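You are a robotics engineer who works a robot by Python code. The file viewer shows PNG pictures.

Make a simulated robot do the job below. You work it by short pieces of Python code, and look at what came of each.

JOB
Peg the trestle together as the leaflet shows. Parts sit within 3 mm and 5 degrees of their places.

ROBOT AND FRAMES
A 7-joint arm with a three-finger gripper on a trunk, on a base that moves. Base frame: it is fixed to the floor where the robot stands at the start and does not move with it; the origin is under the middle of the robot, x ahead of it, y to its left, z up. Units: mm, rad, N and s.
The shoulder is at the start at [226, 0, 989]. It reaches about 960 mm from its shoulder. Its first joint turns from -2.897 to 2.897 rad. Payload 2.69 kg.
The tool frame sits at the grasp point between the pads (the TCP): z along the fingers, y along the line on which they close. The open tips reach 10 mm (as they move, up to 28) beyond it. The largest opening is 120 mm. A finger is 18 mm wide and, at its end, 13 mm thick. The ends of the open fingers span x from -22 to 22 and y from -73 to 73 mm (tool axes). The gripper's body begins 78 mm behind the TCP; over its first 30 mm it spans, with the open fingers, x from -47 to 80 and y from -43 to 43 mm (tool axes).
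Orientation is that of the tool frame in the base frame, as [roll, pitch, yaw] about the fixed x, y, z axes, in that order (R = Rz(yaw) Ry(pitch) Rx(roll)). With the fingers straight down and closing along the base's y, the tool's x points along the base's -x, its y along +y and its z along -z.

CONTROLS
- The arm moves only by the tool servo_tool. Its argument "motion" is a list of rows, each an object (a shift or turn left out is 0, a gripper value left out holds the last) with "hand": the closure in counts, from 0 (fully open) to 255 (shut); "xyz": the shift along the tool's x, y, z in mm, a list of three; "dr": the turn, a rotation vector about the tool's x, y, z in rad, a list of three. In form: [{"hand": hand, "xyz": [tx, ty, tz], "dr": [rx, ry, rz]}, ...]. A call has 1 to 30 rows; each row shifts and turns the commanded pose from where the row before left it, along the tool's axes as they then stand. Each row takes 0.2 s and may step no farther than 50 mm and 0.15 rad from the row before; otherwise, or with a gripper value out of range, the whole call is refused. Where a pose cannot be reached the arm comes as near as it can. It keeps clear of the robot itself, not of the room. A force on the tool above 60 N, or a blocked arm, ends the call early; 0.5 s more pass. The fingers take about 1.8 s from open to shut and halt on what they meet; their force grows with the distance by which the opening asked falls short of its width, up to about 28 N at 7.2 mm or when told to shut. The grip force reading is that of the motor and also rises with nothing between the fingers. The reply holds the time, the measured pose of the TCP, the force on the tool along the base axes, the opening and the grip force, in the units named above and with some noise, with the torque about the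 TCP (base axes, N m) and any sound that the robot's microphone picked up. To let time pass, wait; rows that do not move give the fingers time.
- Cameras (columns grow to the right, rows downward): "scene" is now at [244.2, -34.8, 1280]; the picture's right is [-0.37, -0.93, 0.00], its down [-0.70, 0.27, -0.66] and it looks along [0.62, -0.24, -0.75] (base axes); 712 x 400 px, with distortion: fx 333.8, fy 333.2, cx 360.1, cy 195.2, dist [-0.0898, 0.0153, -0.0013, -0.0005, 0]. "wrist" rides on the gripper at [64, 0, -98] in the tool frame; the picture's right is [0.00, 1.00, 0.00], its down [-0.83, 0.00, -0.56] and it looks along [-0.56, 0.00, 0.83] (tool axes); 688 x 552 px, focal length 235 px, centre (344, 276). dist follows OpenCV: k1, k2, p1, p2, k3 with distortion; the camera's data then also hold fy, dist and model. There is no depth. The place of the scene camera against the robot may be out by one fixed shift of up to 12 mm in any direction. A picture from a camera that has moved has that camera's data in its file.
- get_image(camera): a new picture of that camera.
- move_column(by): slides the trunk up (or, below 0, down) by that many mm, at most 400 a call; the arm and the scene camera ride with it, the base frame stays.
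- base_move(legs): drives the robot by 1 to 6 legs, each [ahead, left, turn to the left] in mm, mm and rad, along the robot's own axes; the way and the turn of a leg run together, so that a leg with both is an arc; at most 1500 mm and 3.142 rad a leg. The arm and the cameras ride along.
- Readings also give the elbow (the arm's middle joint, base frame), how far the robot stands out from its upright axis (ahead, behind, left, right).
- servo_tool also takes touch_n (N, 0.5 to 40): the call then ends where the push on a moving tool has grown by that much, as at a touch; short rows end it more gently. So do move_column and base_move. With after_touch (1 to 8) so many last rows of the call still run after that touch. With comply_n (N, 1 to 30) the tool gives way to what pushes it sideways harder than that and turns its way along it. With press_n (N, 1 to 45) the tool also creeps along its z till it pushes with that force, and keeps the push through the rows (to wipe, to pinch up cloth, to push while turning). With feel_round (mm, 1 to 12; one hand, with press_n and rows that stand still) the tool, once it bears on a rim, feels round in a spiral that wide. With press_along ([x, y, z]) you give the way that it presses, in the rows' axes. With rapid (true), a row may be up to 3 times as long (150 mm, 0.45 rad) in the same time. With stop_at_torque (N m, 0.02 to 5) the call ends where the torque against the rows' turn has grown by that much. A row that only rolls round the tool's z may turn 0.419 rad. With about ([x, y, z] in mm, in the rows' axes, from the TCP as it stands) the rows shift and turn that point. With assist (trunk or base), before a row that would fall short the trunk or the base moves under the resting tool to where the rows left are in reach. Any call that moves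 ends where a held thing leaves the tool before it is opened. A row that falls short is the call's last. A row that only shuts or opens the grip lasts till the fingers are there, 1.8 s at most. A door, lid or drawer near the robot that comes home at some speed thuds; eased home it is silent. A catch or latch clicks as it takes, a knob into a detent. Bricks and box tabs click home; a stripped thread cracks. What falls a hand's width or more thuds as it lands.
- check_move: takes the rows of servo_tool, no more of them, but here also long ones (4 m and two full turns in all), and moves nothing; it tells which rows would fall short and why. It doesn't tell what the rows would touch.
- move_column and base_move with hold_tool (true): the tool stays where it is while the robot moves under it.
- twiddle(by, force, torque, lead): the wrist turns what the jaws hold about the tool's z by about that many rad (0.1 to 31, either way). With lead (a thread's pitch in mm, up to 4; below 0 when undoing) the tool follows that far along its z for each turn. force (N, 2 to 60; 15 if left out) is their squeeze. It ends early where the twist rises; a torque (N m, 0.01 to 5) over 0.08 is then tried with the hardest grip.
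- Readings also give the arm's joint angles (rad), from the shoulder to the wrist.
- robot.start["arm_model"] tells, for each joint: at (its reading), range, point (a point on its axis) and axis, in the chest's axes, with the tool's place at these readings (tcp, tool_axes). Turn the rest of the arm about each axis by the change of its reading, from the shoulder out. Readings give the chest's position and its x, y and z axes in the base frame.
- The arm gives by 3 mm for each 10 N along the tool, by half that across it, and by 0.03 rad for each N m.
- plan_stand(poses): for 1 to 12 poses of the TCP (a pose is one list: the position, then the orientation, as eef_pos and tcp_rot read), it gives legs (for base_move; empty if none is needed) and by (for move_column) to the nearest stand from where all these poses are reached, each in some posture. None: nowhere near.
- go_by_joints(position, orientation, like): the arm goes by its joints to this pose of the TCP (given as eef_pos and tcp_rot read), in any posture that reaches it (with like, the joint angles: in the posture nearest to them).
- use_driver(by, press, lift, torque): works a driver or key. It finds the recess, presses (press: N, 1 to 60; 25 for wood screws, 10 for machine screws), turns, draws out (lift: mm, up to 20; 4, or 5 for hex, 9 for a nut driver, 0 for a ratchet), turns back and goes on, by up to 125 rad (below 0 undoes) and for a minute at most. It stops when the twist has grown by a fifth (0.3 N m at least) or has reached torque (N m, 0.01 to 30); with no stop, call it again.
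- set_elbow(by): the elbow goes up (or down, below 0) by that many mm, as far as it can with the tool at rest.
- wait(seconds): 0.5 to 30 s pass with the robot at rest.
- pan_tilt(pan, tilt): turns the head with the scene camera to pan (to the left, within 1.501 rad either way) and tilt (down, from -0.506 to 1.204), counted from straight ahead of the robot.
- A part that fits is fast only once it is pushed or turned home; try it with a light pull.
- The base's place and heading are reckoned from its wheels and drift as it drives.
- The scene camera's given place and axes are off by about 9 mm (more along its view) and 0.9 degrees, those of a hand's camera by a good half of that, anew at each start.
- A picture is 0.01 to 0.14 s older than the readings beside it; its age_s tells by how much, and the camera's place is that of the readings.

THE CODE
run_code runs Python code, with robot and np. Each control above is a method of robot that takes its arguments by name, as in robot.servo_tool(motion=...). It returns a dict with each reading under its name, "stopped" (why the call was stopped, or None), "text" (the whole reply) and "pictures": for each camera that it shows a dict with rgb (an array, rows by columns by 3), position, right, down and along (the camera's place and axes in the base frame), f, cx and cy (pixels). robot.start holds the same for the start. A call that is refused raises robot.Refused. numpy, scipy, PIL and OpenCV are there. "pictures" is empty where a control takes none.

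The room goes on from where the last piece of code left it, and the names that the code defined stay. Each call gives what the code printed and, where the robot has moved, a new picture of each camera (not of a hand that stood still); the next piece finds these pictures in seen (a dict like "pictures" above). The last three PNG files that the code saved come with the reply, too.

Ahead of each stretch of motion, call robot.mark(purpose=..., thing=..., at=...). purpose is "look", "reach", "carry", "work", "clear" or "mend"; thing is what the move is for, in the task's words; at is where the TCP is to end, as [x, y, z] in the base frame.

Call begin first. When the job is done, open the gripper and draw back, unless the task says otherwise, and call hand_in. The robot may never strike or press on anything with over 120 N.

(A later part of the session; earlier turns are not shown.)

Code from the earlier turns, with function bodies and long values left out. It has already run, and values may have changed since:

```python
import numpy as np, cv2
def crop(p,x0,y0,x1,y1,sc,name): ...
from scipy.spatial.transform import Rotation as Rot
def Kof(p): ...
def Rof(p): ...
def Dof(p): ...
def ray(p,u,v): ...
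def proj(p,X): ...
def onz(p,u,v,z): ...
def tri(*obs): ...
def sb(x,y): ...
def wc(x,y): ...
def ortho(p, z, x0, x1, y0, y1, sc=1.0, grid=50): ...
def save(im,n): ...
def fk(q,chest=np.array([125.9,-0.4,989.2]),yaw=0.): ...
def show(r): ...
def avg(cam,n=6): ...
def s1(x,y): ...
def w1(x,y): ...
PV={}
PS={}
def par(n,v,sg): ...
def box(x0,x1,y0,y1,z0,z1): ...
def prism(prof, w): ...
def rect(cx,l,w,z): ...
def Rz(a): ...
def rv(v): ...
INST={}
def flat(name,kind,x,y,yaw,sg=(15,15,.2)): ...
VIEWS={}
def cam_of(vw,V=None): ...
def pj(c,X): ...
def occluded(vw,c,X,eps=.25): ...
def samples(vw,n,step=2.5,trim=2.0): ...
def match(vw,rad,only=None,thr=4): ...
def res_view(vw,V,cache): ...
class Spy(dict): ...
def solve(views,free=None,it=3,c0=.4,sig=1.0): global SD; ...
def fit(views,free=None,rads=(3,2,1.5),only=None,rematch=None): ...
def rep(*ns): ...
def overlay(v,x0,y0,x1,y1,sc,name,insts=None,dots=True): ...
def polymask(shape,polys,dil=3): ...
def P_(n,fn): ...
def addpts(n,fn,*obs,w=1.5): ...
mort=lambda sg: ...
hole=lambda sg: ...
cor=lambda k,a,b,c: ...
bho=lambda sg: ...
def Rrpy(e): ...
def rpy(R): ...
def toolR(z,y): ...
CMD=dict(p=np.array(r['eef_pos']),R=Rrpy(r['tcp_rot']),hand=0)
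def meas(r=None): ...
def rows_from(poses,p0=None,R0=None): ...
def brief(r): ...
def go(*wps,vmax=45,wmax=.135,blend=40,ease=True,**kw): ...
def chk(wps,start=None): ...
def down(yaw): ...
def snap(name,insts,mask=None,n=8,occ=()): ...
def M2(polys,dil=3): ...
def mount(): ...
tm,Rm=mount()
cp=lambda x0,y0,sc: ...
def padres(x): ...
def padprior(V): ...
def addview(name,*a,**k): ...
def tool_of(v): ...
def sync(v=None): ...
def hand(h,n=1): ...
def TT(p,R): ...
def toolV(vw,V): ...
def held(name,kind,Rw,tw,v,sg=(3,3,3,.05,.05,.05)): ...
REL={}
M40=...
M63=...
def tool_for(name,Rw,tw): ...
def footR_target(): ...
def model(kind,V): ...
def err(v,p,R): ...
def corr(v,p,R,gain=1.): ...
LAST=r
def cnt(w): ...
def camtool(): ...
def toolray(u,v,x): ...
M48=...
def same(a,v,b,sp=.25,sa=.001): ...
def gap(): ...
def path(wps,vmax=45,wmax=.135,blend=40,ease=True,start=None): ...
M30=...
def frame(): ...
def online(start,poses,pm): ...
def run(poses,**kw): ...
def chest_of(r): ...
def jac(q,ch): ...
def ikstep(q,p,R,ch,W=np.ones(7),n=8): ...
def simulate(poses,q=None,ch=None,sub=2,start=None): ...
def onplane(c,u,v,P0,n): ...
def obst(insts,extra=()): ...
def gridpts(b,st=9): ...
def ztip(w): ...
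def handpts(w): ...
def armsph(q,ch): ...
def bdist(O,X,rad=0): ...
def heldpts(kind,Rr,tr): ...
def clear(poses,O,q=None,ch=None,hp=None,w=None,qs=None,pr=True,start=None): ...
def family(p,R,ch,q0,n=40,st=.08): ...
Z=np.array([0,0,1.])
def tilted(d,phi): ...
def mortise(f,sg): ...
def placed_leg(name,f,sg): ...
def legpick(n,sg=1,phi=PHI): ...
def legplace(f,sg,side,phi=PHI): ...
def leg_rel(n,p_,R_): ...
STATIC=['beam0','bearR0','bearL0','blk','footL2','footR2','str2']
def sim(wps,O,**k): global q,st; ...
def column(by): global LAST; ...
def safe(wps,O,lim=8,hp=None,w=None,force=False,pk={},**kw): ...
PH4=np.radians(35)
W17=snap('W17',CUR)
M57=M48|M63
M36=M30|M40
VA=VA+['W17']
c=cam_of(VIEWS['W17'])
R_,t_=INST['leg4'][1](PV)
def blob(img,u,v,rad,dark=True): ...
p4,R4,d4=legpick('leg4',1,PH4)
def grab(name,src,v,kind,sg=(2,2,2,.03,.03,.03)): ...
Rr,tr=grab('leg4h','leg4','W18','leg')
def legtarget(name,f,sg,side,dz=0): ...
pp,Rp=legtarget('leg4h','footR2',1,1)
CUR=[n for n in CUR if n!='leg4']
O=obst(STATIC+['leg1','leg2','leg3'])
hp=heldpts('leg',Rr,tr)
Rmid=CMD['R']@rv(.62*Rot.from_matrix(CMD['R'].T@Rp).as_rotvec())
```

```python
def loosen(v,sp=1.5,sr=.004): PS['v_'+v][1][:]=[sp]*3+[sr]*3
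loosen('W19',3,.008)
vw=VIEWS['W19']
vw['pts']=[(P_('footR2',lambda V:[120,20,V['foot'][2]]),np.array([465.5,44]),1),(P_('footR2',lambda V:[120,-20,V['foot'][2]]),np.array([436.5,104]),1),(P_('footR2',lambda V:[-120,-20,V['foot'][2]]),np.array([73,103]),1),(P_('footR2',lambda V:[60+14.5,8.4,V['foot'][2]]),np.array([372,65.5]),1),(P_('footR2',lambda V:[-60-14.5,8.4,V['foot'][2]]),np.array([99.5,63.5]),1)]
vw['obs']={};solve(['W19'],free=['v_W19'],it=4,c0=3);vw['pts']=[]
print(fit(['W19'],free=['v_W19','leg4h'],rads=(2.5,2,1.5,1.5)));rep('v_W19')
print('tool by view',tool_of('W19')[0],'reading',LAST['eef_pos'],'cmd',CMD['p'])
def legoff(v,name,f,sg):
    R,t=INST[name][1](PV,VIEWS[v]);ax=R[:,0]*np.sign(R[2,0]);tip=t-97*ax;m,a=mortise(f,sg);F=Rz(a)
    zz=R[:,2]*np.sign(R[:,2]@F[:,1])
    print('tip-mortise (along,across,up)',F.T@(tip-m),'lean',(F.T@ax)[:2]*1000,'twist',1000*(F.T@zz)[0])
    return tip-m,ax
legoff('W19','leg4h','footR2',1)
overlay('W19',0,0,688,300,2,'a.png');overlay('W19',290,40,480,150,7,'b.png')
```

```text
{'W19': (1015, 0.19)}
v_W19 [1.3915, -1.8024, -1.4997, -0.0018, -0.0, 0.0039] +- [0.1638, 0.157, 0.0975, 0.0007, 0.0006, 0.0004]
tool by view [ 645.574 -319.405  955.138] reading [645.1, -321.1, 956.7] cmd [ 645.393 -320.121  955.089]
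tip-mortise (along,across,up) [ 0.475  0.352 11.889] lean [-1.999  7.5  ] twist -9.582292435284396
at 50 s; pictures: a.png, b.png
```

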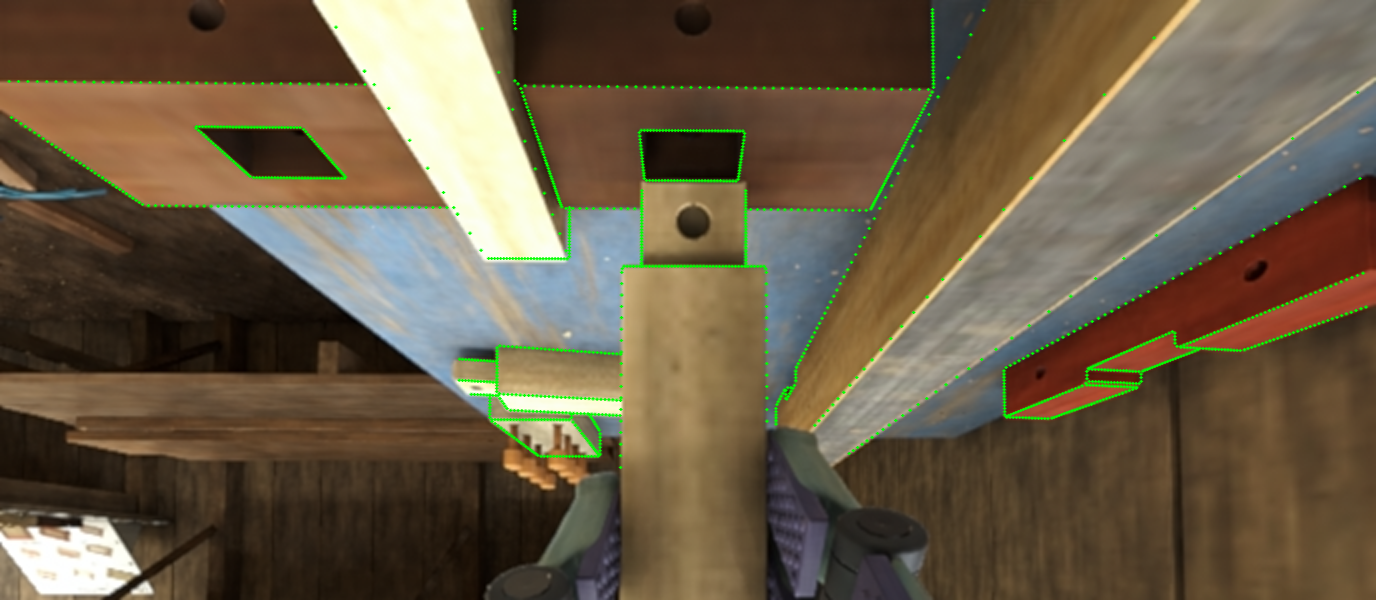

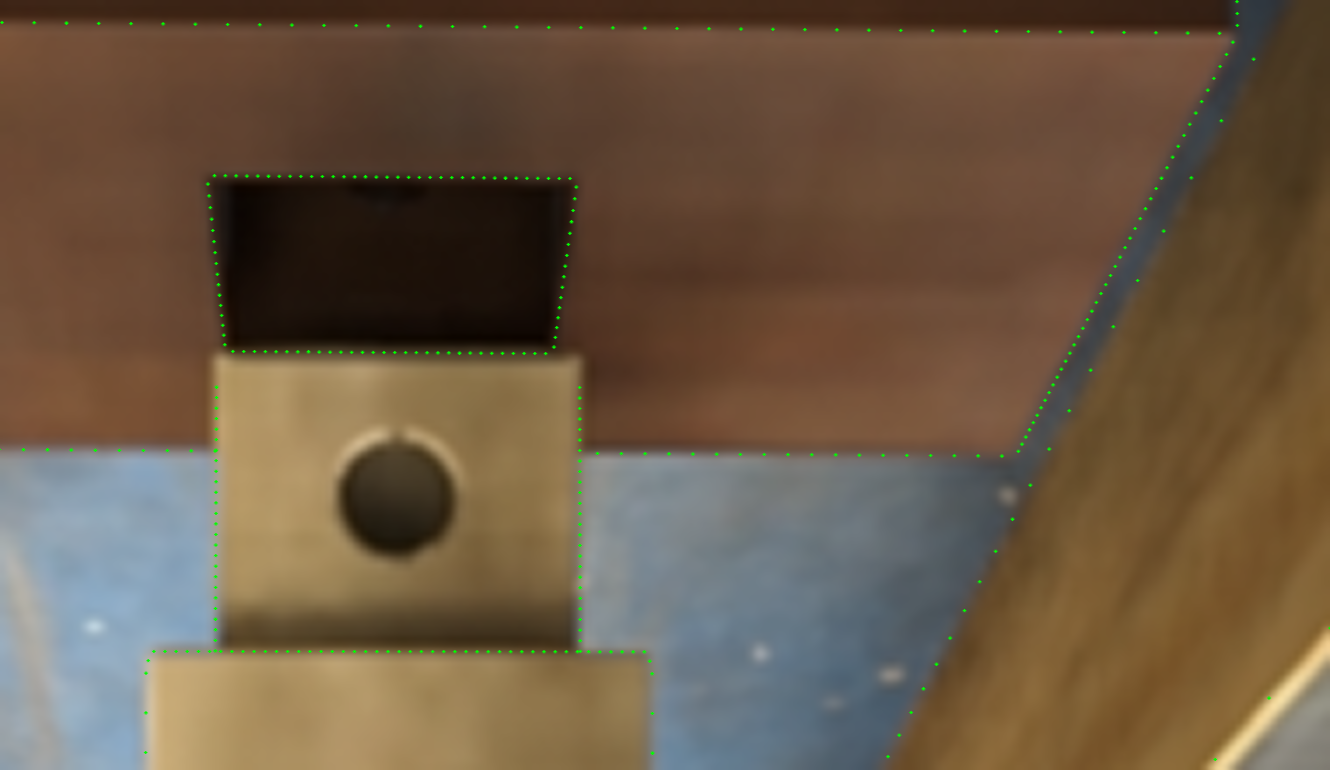

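```python
def viscorr(v,p,R,g=1.):
    t,Rt=tool_of(v);e=t-CMD['p'];er=Rot.from_matrix(Rt@CMD['R'].T).as_rotvec();print('arm error',e,er*1000)
    return p-g*e,rv(-g*er)@R
pp,Rp=legtarget('leg4h','footR2',1,1);pc,Rc=viscorr('W19',pp,Rp,.7)
robot.mark(purpose='work',thing='leg',at=pp.round().tolist())
r=go((pc+Z*36,Rc),(pc-Z*3,Rc),vmax=5,blend=3,ease=False,touch_n=15)
W20=snap('W20',CUR+['leg4h'],M36);loosen('W20',3,.008);PV['v_W20'][:]=PV['v_W19']
print(fit(['W20'],free=['v_W20','leg4h'],rads=(5,3,2,1.5)));legoff('W20','leg4h','footR2',1);print(REL['leg4h'](PV)[1])
overlay('W20',0,0,688,552,2,'a.png')
```

```text
arm error [0.181 0.716 0.049] [ 0.995 -1.804  0.094]
t 52.0 pos [644.5, -322.9, 913.8] dpos [-0.8 -1.9  5.4] drot(mrad) [-9.  -0.7  0.1] F [1.5, -2.2, 8.5] T [-0.26, -0.04, 0.06] grip 36.1 28.1
    q [-1.189, 1.271, 1.347, 2.068, 1.03, 1.244, -2.286] elbow [405.8, 96.5, 934.0] chest z 1035.0
    >> ["joints allow a turn about the tool's z of: [5.411, -1.571]"]
{'W20': (850, 0.22)}
tip-mortise (along,across,up) [  0.26   -1.023 -31.858] lean [-0.457  6.916] twist 11.422996700239462
[-6.819  0.385 22.836]
at 52 s; pictures: scene, wrist, a.png
```

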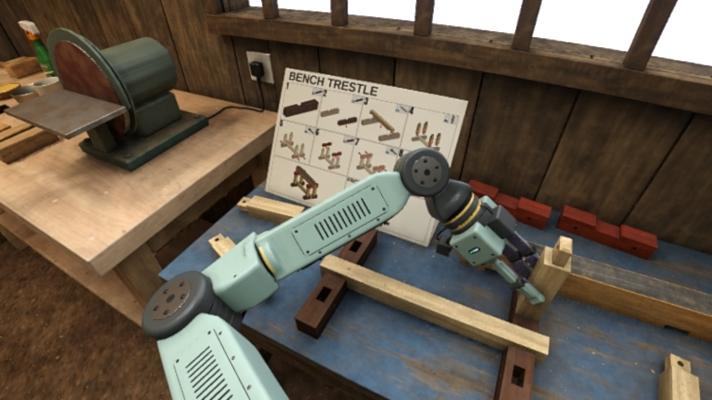

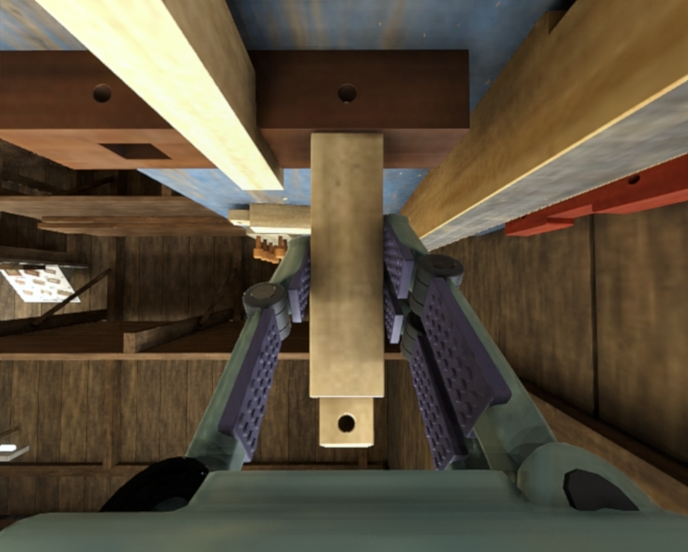

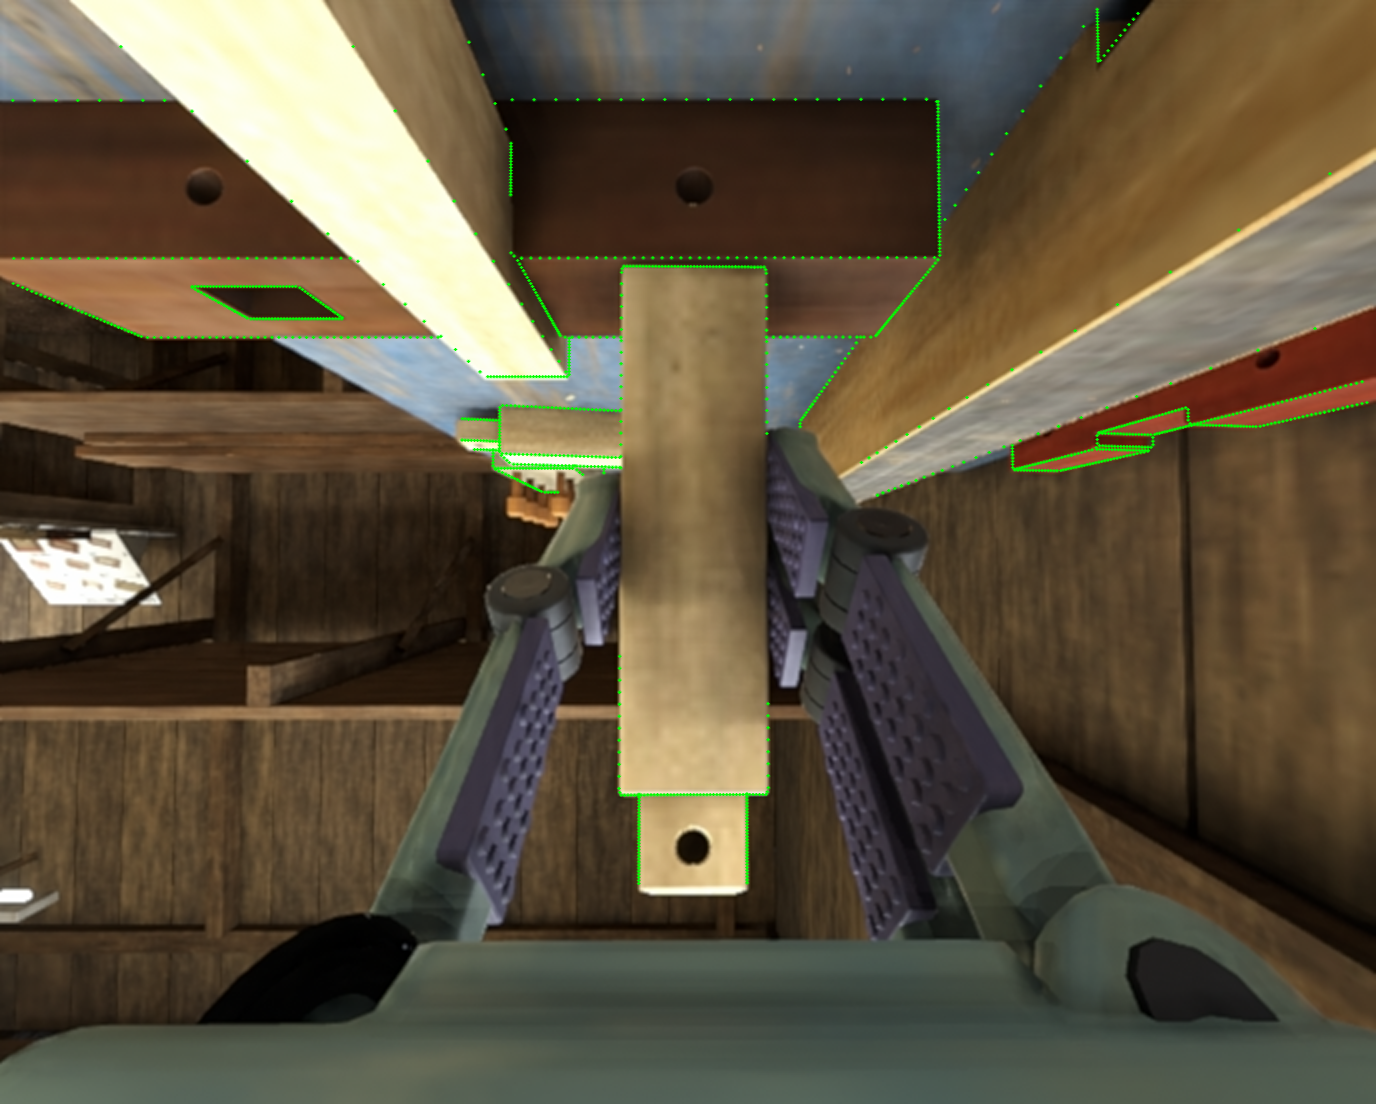

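```python
def release(w=52,up=2.5):
    p=CMD['p']+Z*up;return run([(p,CMD['R'],cnt(44)),(p,CMD['R'],cnt(w)),(p,CMD['R'],cnt(w))])
p3,R3,d3=legpick('leg3',1,PH4);O=obst(STATIC+['leg1','leg2','leg3','pRF'])
o=np.array([np.sin(.1),np.cos(.1),0])
st=(CMD['p']+Z*2.5,CMD['R'],cnt(52))
Rmid=CMD['R']@rv(.45*Rot.from_matrix(CMD['R'].T@R3).as_rotvec())
wps=[(st[0]+o*65+Z*25,None),([515,-300,950],Rmid),(p3-R3[:,2]*40+Z*40,R3,cnt(56))]
clear(path(wps,start=st,blend=50),O)
```

```text
n 22 {'fing': (7.3, 'pRF', 0), 'body': (42.3, 'pRF', 12), 'arm': (69.5, 'table', 0), 'jl': (0.03, 'j4', 11), 'ikerr': (-0.0, '', 0)} maxdq 0.14 
     q [-0.066  2.085  1.565  2.329  1.742  1.496 -2.07 ] elbow [ 558. -225. 1212.]
at 52 s; pictures: none, as the robot has not moved
```

```python
best=None
for xx in(520,540,560):
  for f_ in(.3,.45,.6):
    for zz in(950,990):
      Rmid=CMD['R']@rv(f_*Rot.from_matrix(CMD['R'].T@R3).as_rotvec())
      wps=[(st[0]+o*65+Z*25,None),([xx,-310,zz],Rmid),(p3-R3[:,2]*40+Z*40,R3,cnt(56))]
      P=path(wps,start=st,blend=50);qq,res=clear(P[2:],O,pr=False,q=simulate(P[:2])[-1][0])
      sc=min(res['fing'][0],res['body'][0],res['jl'][0]*250);print(xx,f_,zz,len(P),res['fing'],res['body'],res['jl'])
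      if best is None or sc>best[0]: best=(sc,wps)
robot.mark(purpose='clear',thing='leg',at=(st[0]+o*65+Z*25).round().tolist())
release()
robot.mark(purpose='reach',thing='leg',at=p3.round().tolist())
r=safe(best[1],O,lim=6)
CUR=CUR+['pRF']
W21=snap('W21',CUR,M57);loosen('W21')
print(fit(['W21'],free=['v_W21'],rads=(5,3,2,1.5)));rep('v_W21');viscorr('W21',CMD['p'],CMD['R'])
overlay('W21',0,0,688,552,2,'a.png')
```

```text
520 0.3 950 22 (9.1, 'pRF', 2) (29.0, 'pRF', 8) (0.07, 'j4', 8)
520 0.3 990 22 (9.1, 'pRF', 2) (45.7, 'pRF', 8) (0.03, 'j2', 17)
520 0.45 950 22 (5.9, 'pRF', 2) (39.9, 'pRF', 10) (0.04, 'j4', 9)
520 0.45 990 22 (5.9, 'pRF', 2) (59.7, 'pRF', 10) (0.04, 'j2', 16)
520 0.6 950 22 (1.9, 'pRF', 3) (52.8, 'pRF', 11) (0.0, 'j4', 10)
520 0.6 990 22 (1.9, 'pRF', 3) (65.2, 'str2', 0) (0.04, 'j4', 11)
540 0.3 950 22 (0.7, 'pRF', 2) (19.7, 'pRF', 8) (0.08, 'j2', 18)
540 0.3 990 22 (0.7, 'pRF', 2) (39.9, 'pRF', 9) (0.05, 'j2', 17)
540 0.45 950 22 (1.1, 'pRF', 3) (31.1, 'pRF', 10) (0.07, 'j4', 10)
540 0.45 990 22 (1.1, 'pRF', 3) (52.6, 'pRF', 10) (0.06, 'j2', 16)
540 0.6 950 22 (2.6, 'pRF', 3) (43.8, 'pRF', 11) (0.03, 'j4', 11)
540 0.6 990 22 (2.6, 'pRF', 3) (65.5, 'str2', 0) (0.06, 'j2', 19)
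560 0.3 950 22 (-2.8, 'pRF', 2) (13.2, 'pRF', 9) (0.09, 'j2', 18)
560 0.3 990 22 (-2.8, 'pRF', 2) (33.9, 'pRF', 9) (0.06, 'j2', 17)
560 0.45 950 22 (-3.9, 'pRF', 3) (23.7, 'pRF', 10) (0.1, 'j4', 11)
560 0.45 990 22 (-3.9, 'pRF', 3) (47.7, 'pRF', 10) (0.07, 'j2', 17)
560 0.6 950 22 (-2.7, 'pRF', 4) (38.4, 'pRF', 11) (0.07, 'j4', 11)
560 0.6 990 22 (-2.7, 'pRF', 4) (62.5, 'pRF', 12) (0.08, 'j2', 18)
t 52.9 pos [644.9, -321.3, 912.2] dpos [-0.4 -0.3  1.3] drot(mrad) [1.4 2.3 3.2] F [0.3, -0.2, -0.3] T [-0.03, -0.03, -0.03] grip 52.7 0.0
    q [-1.183, 1.265, 1.34, 2.068, 1.04, 1.257, -2.299] elbow [406.5, 94.2, 935.6] chest z 1034.7
    >> ['mean force: [-0.07, 0.04, 0.35]', "joints allow a turn about the tool's z of: [5.411, -1.571]"]
  n 22 {'fing': (7.3, 'pRF', 0), 'body': (29.0, 'pRF', 10), 'arm': (65.7, 'table', 0), 'jl': (0.07, 'j4', 10), 'ikerr': (-0.0, '', 0)} maxdq 0.11 
     q [-0.066  2.084  1.563  2.329  1.741  1.499 -2.07 ] elbow [ 559. -225. 1212.]
t 57.5 pos [515.5, -557.0, 912.8] dpos [ 0.9 -1.2  1.2] drot(mrad) [-1.1  1.2 -1.6] F [0.9, -0.3, 0.4] T [0.0, 0.01, 0.01] grip 55.8 0.1
    q [-0.061, 1.934, 1.501, 2.33, 1.808, 1.644, -2.04] elbow [585.7, -227.2, 1166.5] chest z 1034.8
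    >> ["joints allow a turn about the tool's z of: [5.061, -1.047]"]
{'W21': (788, 0.15)}
v_W21 [-0.039, -1.25, -0.2214, -0.0017, -0.0011, 0.0005] +- [0.1418, 0.182, 0.0791, 0.0006, 0.0005, 0.0004]
arm error [ 1.962 -0.668 -0.181] [-0.955  0.256 -0.769]
at 58 s; pictures: scene, wrist, a.png
```

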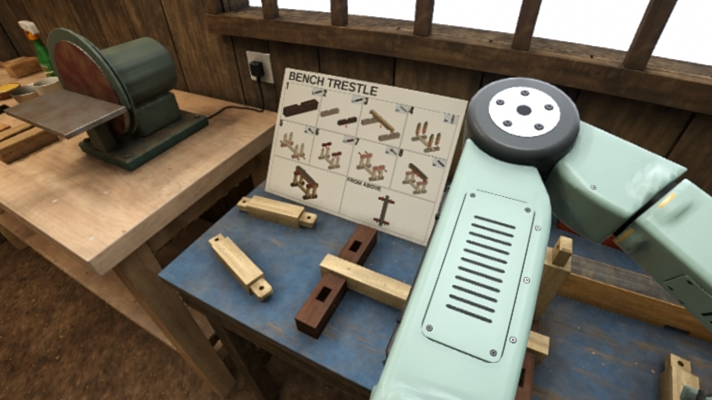

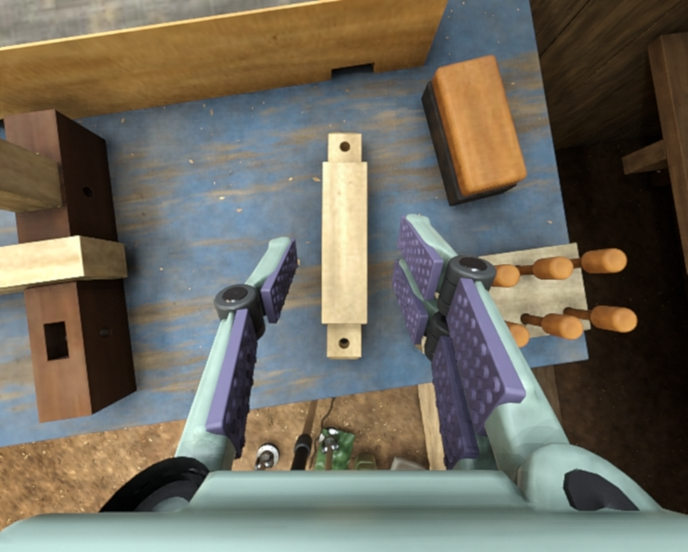

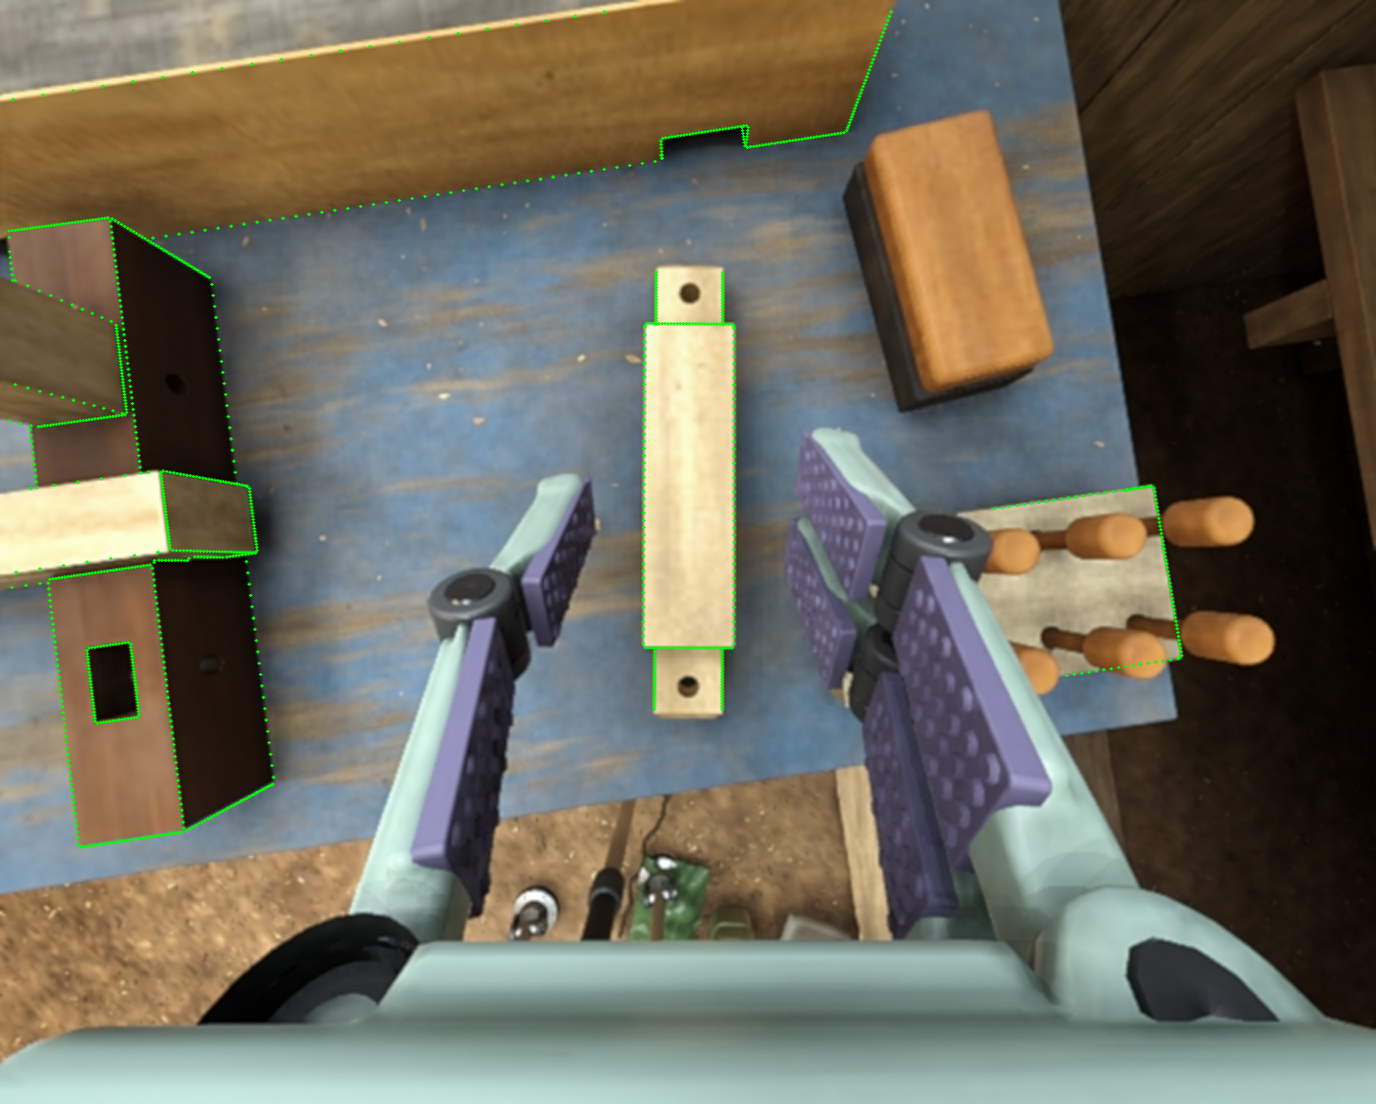

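```python
def v_for(v,p,R):
    P=VIEWS[v]['p'];Rg=Rof(P);return np.r_[Rg.T@(p+R@tm-P['position']),Rot.from_matrix(Rg.T@R@Rm).as_rotvec()]
def snapfit(name,insts,mask,free=(),rads=(6,4,2.5,1.5,1.5),pr=True,n=8):
    snap(name,insts,mask,n=n);loosen(name,1.5,.004);vw=VIEWS[name];best=None;keep={k:PV[k].copy() for k in free}
    for init in(v_for(name,CMD['p'],CMD['R']),np.zeros(6)):
        PV['v_'+name][:]=init
        for k in free: PV[k][:]=keep[k]
        for rad in rads:
            match(vw,rad);solve([name],free=['v_'+name]+(list(free) if rad<5 else []),c0=max(.35,rad/2.5))
        r_=res_view(vw,PV,{});sc=(np.abs(r_)<.35).sum()
        if best is None or sc>best[0]: best=(sc,len(r_),{k:PV[k].copy() for k in['v_'+name,*free]},dict(vw['obs']))
    for k,v in best[2].items(): PV[k][:]=v
    vw['obs']=best[3];t,Rt=tool_of(name)
    if pr: print(name,'inliers',best[:2],'tool',t,'-cmd',t-CMD['p'],Rot.from_matrix(Rt@CMD['R'].T).as_rotvec()*1000,'-reading',t-meas()[0])
p3,R3,d3=legpick('leg3',1,PH4);O=obst(STATIC+['leg1','leg2','leg3','pRF'])
clear(path([(p3,R3)]),O)
r=go((p3-[.8,0,0],R3),vmax=30);hand(255)
CUR=[n for n in CUR if n!='leg3']
snapfit('W22',CUR,M36);Rr,tr=grab('leg3h','leg3','W22','leg')
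pp,Rp=legtarget('leg3h','footR2',-1,1);O=obst(STATIC+['leg1','leg2','pRF']);hp=heldpts('leg',Rr,tr)
robot.mark(purpose='carry',thing='leg',at=pp.round().tolist())
Rmid=CMD['R']@rv(.55*Rot.from_matrix(CMD['R'].T@Rp).as_rotvec())
r=safe([(CMD['p']+Z*80,None),([525,-450,990],Rmid),(pp+Z*80,Rp),(pp+Z*44,Rp)],O,hp=hp,w=36)
snapfit('W23',CUR+['leg3h'],M36,free=['leg3h']);legoff('W23','leg3h','footR2',-1)
overlay('W23',0,0,688,552,2,'a.png')
```

```text
n 6 {'fing': (4.1, 'table', 5), 'body': (31.9, 'pegs', 5), 'arm': (69.2, 'pegs', 5), 'jl': (0.24, 'j4', 0), 'ikerr': (-0.0, '', 0)} maxdq 0.07 
     q [-0.033  1.846  1.707  2.305  2.002  1.566 -2.071] elbow [ 593. -234. 1128.]
t 59.0 pos [536.2, -562.3, 840.9] dpos [ 0.2 -0.9  2. ] drot(mrad) [-0.3  1.   1. ] F [-0.1, 0.3, 0.1] T [-0.02, -0.03, 0.0] grip 55.8 0.1
    q [-0.035, 1.847, 1.7, 2.307, 1.998, 1.571, -2.073] elbow [591.9, -235.0, 1128.6] chest z 1034.8
    >> ["joints allow a turn about the tool's z of: [5.061, -1.222]"]
t 60.0 pos [536.2, -562.3, 841.0] dpos [ 0.2 -0.9  2.1] drot(mrad) [-0.3  1.   1. ] F [0.6, -0.1, 0.3] T [0.02, 0.02, 0.01] grip 36.1 28.0
    q [-0.035, 1.847, 1.7, 2.307, 1.998, 1.571, -2.072] elbow [591.9, -235.0, 1128.6] chest z 1034.8
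    >> ['mean force: [0.03, -0.04, 0.16]', "joints allow a turn about the tool's z of: [5.061, -1.222]"]
W22 inliers (np.int64(180), 228) tool [ 537.505 -562.227  841.08 ] -cmd [ 1.477 -0.838  2.225] [0.388 0.996 1.312] -reading [1.305 0.073 0.08 ]
leg3h in hand [-7.15   0.385 24.639] 
 [[ 0.819 -0.001  0.573]
 [-0.001 -1.    -0.001]
 [ 0.573 -0.    -0.819]]
  n 24 {'fing': (16.7, 'table', 0), 'body': (35.9, 'pRF', 13), 'arm': (44.2, 'footL2', 16), 'held': (10.4, 'table', 0), 'jl': (0.15, 'j4', 21), 'ikerr': (-0.0, '', 0)} maxdq 0.1 
     q [-1.317  1.018  1.1    2.416  1.064  1.48  -2.602] elbow [353.  86. 859.]
t 65.1 pos [524.7, -308.4, 957.1] dpos [-1.4 -1.7  1.2] drot(mrad) [ 1.8 -3.3 -0. ] F [-0.1, 0.2, -0.4] T [0.04, -0.01, -0.05] grip 36.1 28.3
    q [-1.318, 1.028, 1.093, 2.421, 1.056, 1.475, -2.606] elbow [353.8, 88.1, 862.7] chest z 1032.5
    >> ["joints allow a turn about the tool's z of: [5.76, -1.222]"]
W23 inliers (np.int64(574), 879) tool [ 525.397 -306.684  955.274] -cmd [-0.741 -0.01  -0.586] [ 2.086 -5.085 -2.012] -reading [ 0.697  1.716 -1.826]
tip-mortise (along,across,up) [-0.141 -0.296 11.219] lean [-5.443  7.018] twist -3.880157879638587
at 65 s; pictures: scene, wrist, a.png
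```

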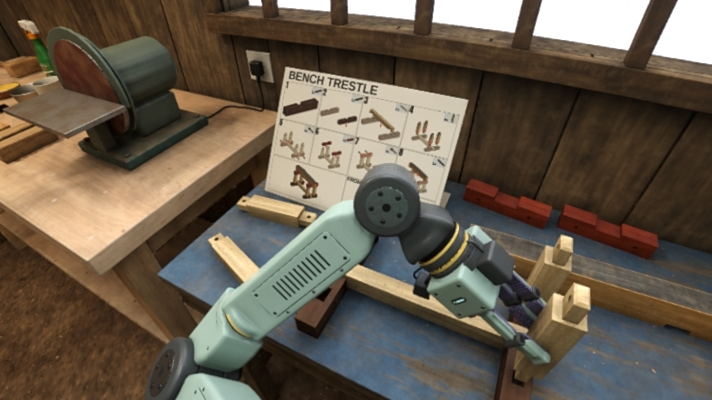

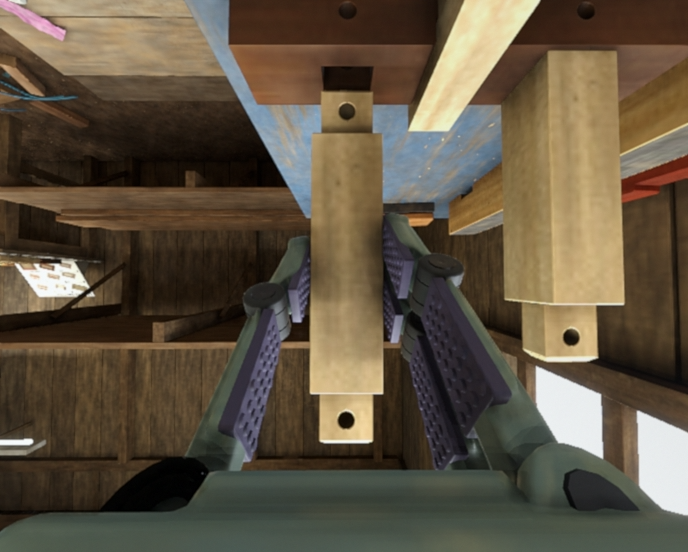

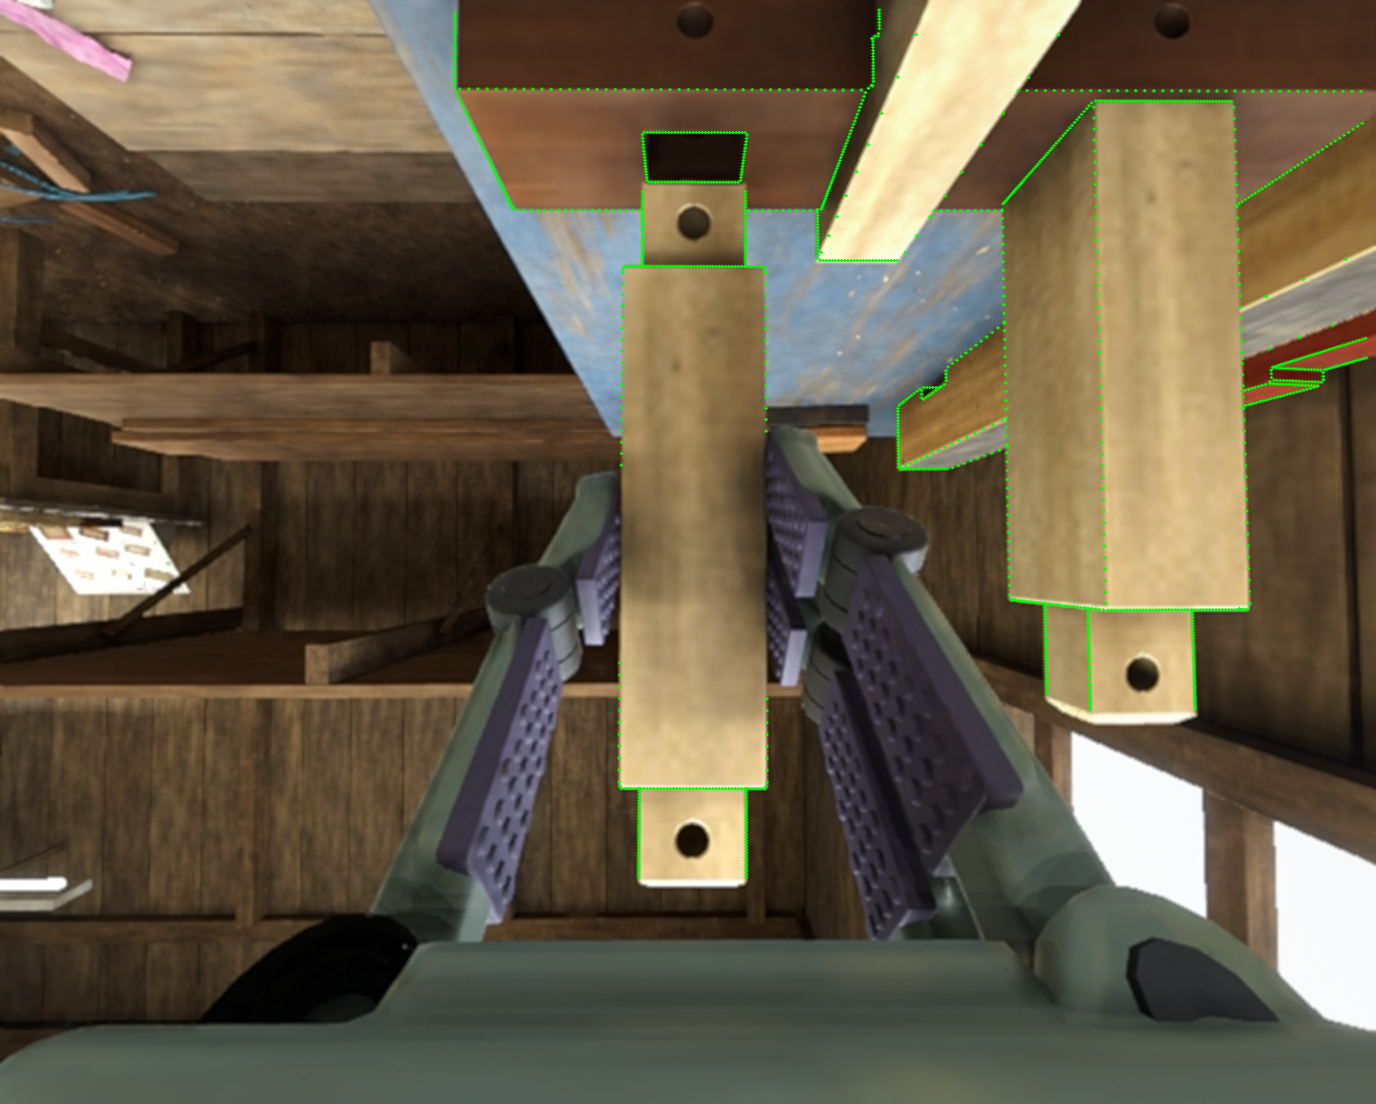

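```python
pp,Rp=legtarget('leg3h','footR2',-1,1);pc,Rc=viscorr('W23',pp,Rp,.5)
qq,res=clear(path([(pc+Z*36,Rc),(pc-Z*3,Rc)],vmax=5),O,w=36)
if res['arm'][0]>25:
    robot.mark(purpose='work',thing='leg',at=pp.round().tolist())
    r=go((pc+Z*36,Rc),(pc-Z*3,Rc),vmax=5,blend=3,ease=False,touch_n=15)
    snapfit('W24',CUR+['leg3h'],M36,free=['leg3h']);legoff('W24','leg3h','footR2',-1)
```

```text
arm error [-0.741 -0.01  -0.586] [ 2.086 -5.085 -2.012]
  n 10 {'fing': (33.1, 'str2', 9), 'body': (40.1, 'str2', 9), 'arm': (51.9, 'table', 0), 'jl': (0.14, 'j4', 2), 'ikerr': (-0.0, '', 0)} maxdq 0.02 
     q [-1.389  0.933  1.232  2.43   1.163  1.506 -2.526] elbow [331.  75. 828.]
t 67.4 pos [526.8, -306.8, 913.2] dpos [0.3 0.4 3.7] drot(mrad) [-12.4  -1.4   4. ] F [-0.8, -2.7, 12.5] T [-0.22, 0.06, -0.11] grip 36.1 27.7
    q [-1.391, 0.923, 1.227, 2.429, 1.161, 1.506, -2.525] elbow [329.0, 70.7, 826.6] chest z 1034.1
    >> ["joints allow a turn about the tool's z of: [5.585, -1.222]"]
W24 inliers (np.int64(545), 731) tool [ 526.634 -307.666  911.776] -cmd [ 0.106 -0.464  2.255] [-8.937 -3.358  5.019] -reading [-0.166 -0.866 -1.424]
tip-mortise (along,across,up) [  0.847  -1.888 -32.106] lean [-1.769 12.099] twist -5.331955106126561
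at 67 s; pictures: scene, wrist
```

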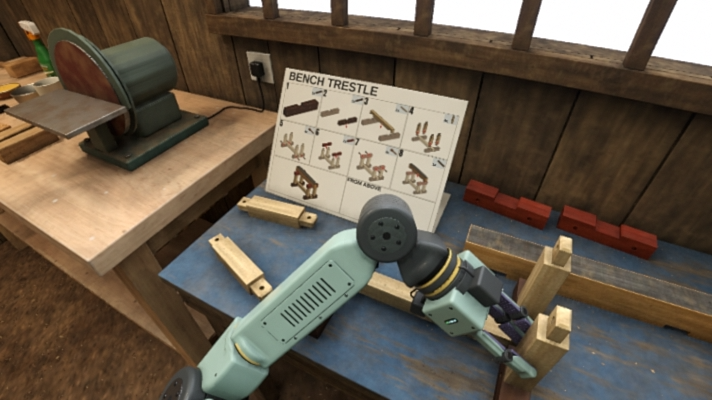

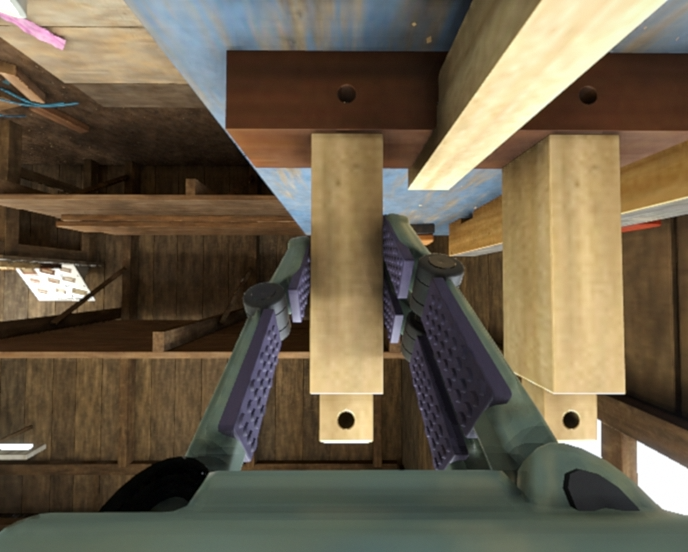

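```python
p1,R1,d1=legpick('leg1',1,np.radians(42));O=obst(STATIC+['leg1','leg2','pRF','pRN'])
st=(CMD['p']+Z*2.5,CMD['R'],cnt(52))
wps=[(st[0]+o*50+Z*50,None),(p1-R1[:,2]*40+Z*40,R1,cnt(56))]
clear(path(wps,start=st,blend=40),O)
robot.mark(purpose='clear',thing='leg',at=wps[0][0].round().tolist())
release()
robot.mark(purpose='reach',thing='leg',at=p1.round().tolist())
r=safe(wps,O,lim=6,pk=dict(blend=40))
CUR=CUR+['pRN']
snapfit('W25',CUR,M57,free=['leg1']);print(PV['leg1'])
overlay('W25',0,0,688,552,2,'a.png')
```

```text
n 19 {'fing': (7.8, 'pRN', 0), 'body': (49.5, 'str2', 0), 'arm': (65.7, 'footL2', 0), 'jl': (0.0, 'j6', 10), 'ikerr': (-0.0, '', 0)} maxdq 0.12 
     q [-1.242  1.695  1.557  1.681  2.122  1.879 -1.932] elbow [ 392.  115. 1079.]
t 68.3 pos [526.1, -307.4, 911.8] dpos [-0.4 -0.2 -0.2] drot(mrad) [ 1.8 -0.4  2.6] F [0.5, -0.5, -0.1] T [-0.02, -0.01, 0.03] grip 52.4 0.0
    q [-1.386, 0.934, 1.225, 2.428, 1.164, 1.51, -2.531] elbow [333.5, 75.9, 829.0] chest z 1035.0
    >> ['mean force: [-0.1, -0.29, 0.1]', "joints allow a turn about the tool's z of: [5.585, -1.222]"]
  n 19 {'fing': (7.8, 'pRN', 0), 'body': (49.5, 'str2', 0), 'arm': (65.7, 'footL2', 0), 'jl': (0.0, 'j6', 10), 'ikerr': (-0.0, '', 0)} maxdq 0.12 
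     q [-1.245  1.694  1.558  1.685  2.123  1.879 -1.934] elbow [ 392.  116. 1080.]
t 72.7 pos [726.9, 151.5, 908.5] dpos [-0.8  0.8 -0.1] drot(mrad) [-1.9 -3.5  5.1] F [-0.9, 0.4, 0.4] T [0.0, 0.0, -0.01] grip 55.3 0.1
    q [-1.229, 1.922, 1.759, 1.688, 1.897, 1.677, -2.035] elbow [393.3, 98.3, 1149.7] chest z 1033.5
    >> ["joints allow a turn about the tool's z of: [5.061, -1.047]"]
W25 inliers (np.int64(441), 476) tool [727.235 151.813 909.653] -cmd [-0.421  1.064  1.098] [-1.085 -6.436  2.311] -reading [0.335 0.313 1.153]
[726.507 187.79    1.601]
at 73 s; pictures: scene, wrist, a.png
```

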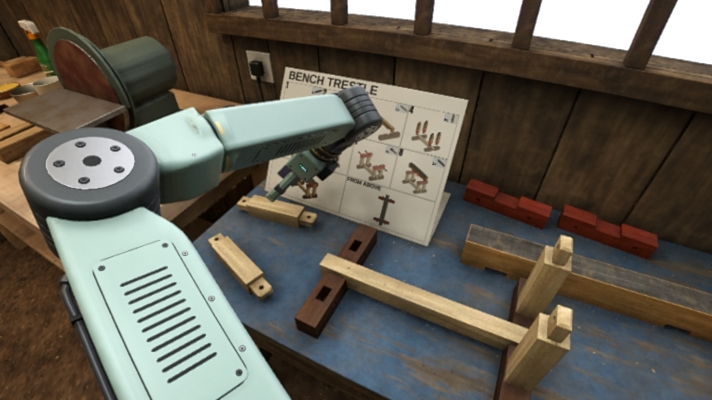

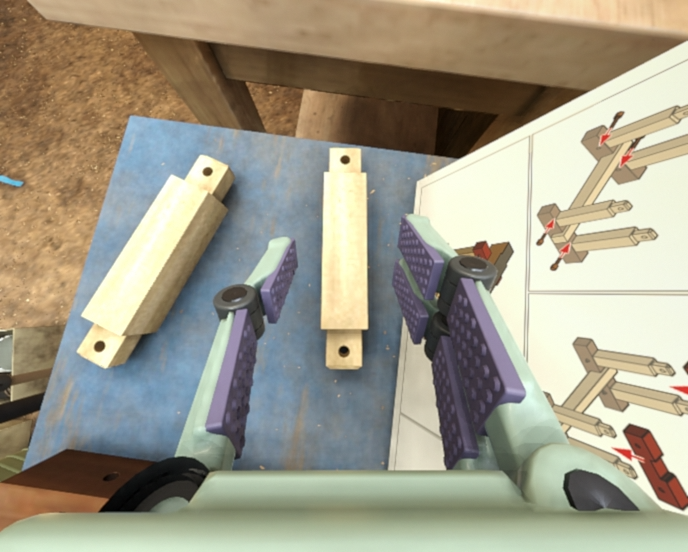

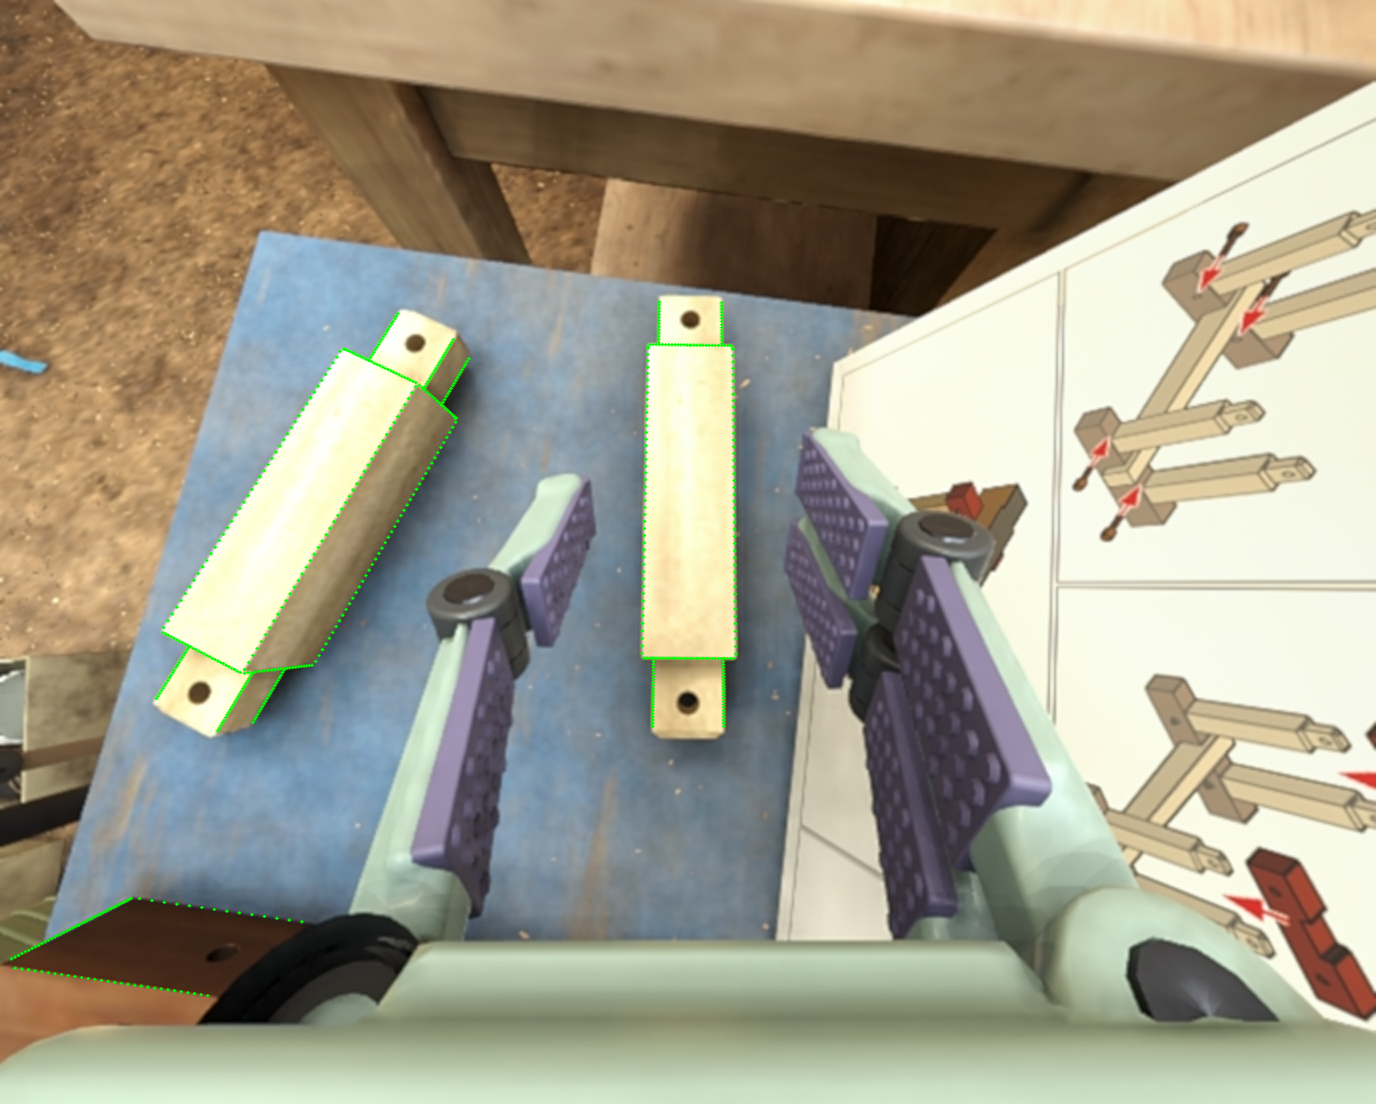

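```python
p1,R1,d1=legpick('leg1',1,np.radians(42))
clear(path([(p1,R1)]),O)
r=go((p1-[0,0,.5],R1),vmax=30);hand(255)
CUR=[n for n in CUR if n!='leg1']
snapfit('W26',CUR,M36);Rr,tr=grab('leg1h','leg1','W26','leg')
pp,Rp=legtarget('leg1h','footL2',1,1);O=obst(STATIC+['leg2','pRF','pRN']);hp=heldpts('leg',Rr,tr)
robot.mark(purpose='carry',thing='leg',at=pp.round().tolist())
Rmid=CMD['R']@rv(.5*Rot.from_matrix(CMD['R'].T@Rp).as_rotvec())
r=safe([(CMD['p']+Z*70+[-10,0,0],None),([690,80,975],Rmid),(pp+Z*70,Rp),(pp+Z*44,Rp)],O,hp=hp,w=36)
snapfit('W27',CUR+['leg1h'],M36,free=['leg1h']);legoff('W27','leg1h','footL2',1)
overlay('W27',0,0,688,552,2,'a.png')
```

```text
n 6 {'fing': (4.0, 'table', 5), 'body': (37.7, 'leaflet', 5), 'arm': (64.4, 'leaflet', 5), 'jl': (0.26, 'j2', 0), 'ikerr': (-0.0, '', 0)} maxdq 0.03 
     q [-1.223  1.823  1.863  1.653  2.001  1.589 -2.056] elbow [ 395.  108. 1113.]
t 74.4 pos [726.2, 177.9, 840.2] dpos [-0.6  0.8  1.9] drot(mrad) [-0.9 -4.2  3.2] F [-0.8, 0.0, 0.4] T [-0.01, -0.01, -0.01] grip 55.3 0.1
    q [-1.229, 1.824, 1.861, 1.656, 2.0, 1.59, -2.061] elbow [396.0, 110.4, 1116.0] chest z 1033.5
    >> ["joints allow a turn about the tool's z of: [5.061, -1.222]"]
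t 75.3 pos [726.2, 178.0, 840.4] dpos [-0.6  0.9  2.1] drot(mrad) [ 0.1 -2.7  3.6] F [0.7, 0.5, 0.1] T [-0.01, 0.02, -0.01] grip 36.1 28.2
    q [-1.229, 1.826, 1.861, 1.656, 2.0, 1.59, -2.061] elbow [396.0, 110.4, 1116.0] chest z 1033.5
    >> ['mean force: [0.26, 0.21, 0.21]', "joints allow a turn about the tool's z of: [5.061, -1.222]"]
W26 inliers (np.int64(200), 228) tool [726.914 177.966 840.286] -cmd [0.083 0.877 1.957] [-2.865 -7.176  5.067] -reading [ 0.714 -0.034 -0.114]
leg1h in hand [-7.848  0.335 23.708] 
 [[ 0.744  0.002  0.668]
 [ 0.002 -1.     0.   ]
 [ 0.668  0.001 -0.744]]
  n 19 {'fing': (15.9, 'table', 0), 'body': (45.3, 'leaflet', 0), 'arm': (72.0, 'leaflet', 0), 'held': (11.0, 'table', 0), 'jl': (0.16, 'j6', 12), 'ikerr': (-0.0, '', 0)} maxdq 0.11 
     q [-1.373  1.515  1.287  1.39   0.809  1.828 -1.705] elbow [ 348.  136. 1023.]
t 79.5 pos [676.2, -1.9, 957.5] dpos [-1.8 -0.4 -0.1] drot(mrad) [-1.7  0.9 -0.4] F [-0.4, -0.5, -1.3] T [0.03, 0.0, 0.01] grip 36.1 28.0
    q [-1.391, 1.546, 1.335, 1.398, 0.775, 1.798, -1.677] elbow [342.4, 140.1, 1036.0] chest z 1036.9
    >> ["joints allow a turn about the tool's z of: [4.712, -1.745]"]
W27 inliers (np.int64(610), 856) tool [677.824   0.294 956.469] -cmd [-0.171  1.768 -1.118] [ 0.394  1.525 -1.437] -reading [ 1.624  2.194 -1.031]
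tip-mortise (along,across,up) [-0.57   1.347 10.959] lean [1.984 8.665] twist 2.1715329544169695
at 80 s; pictures: scene, wrist, a.png
```

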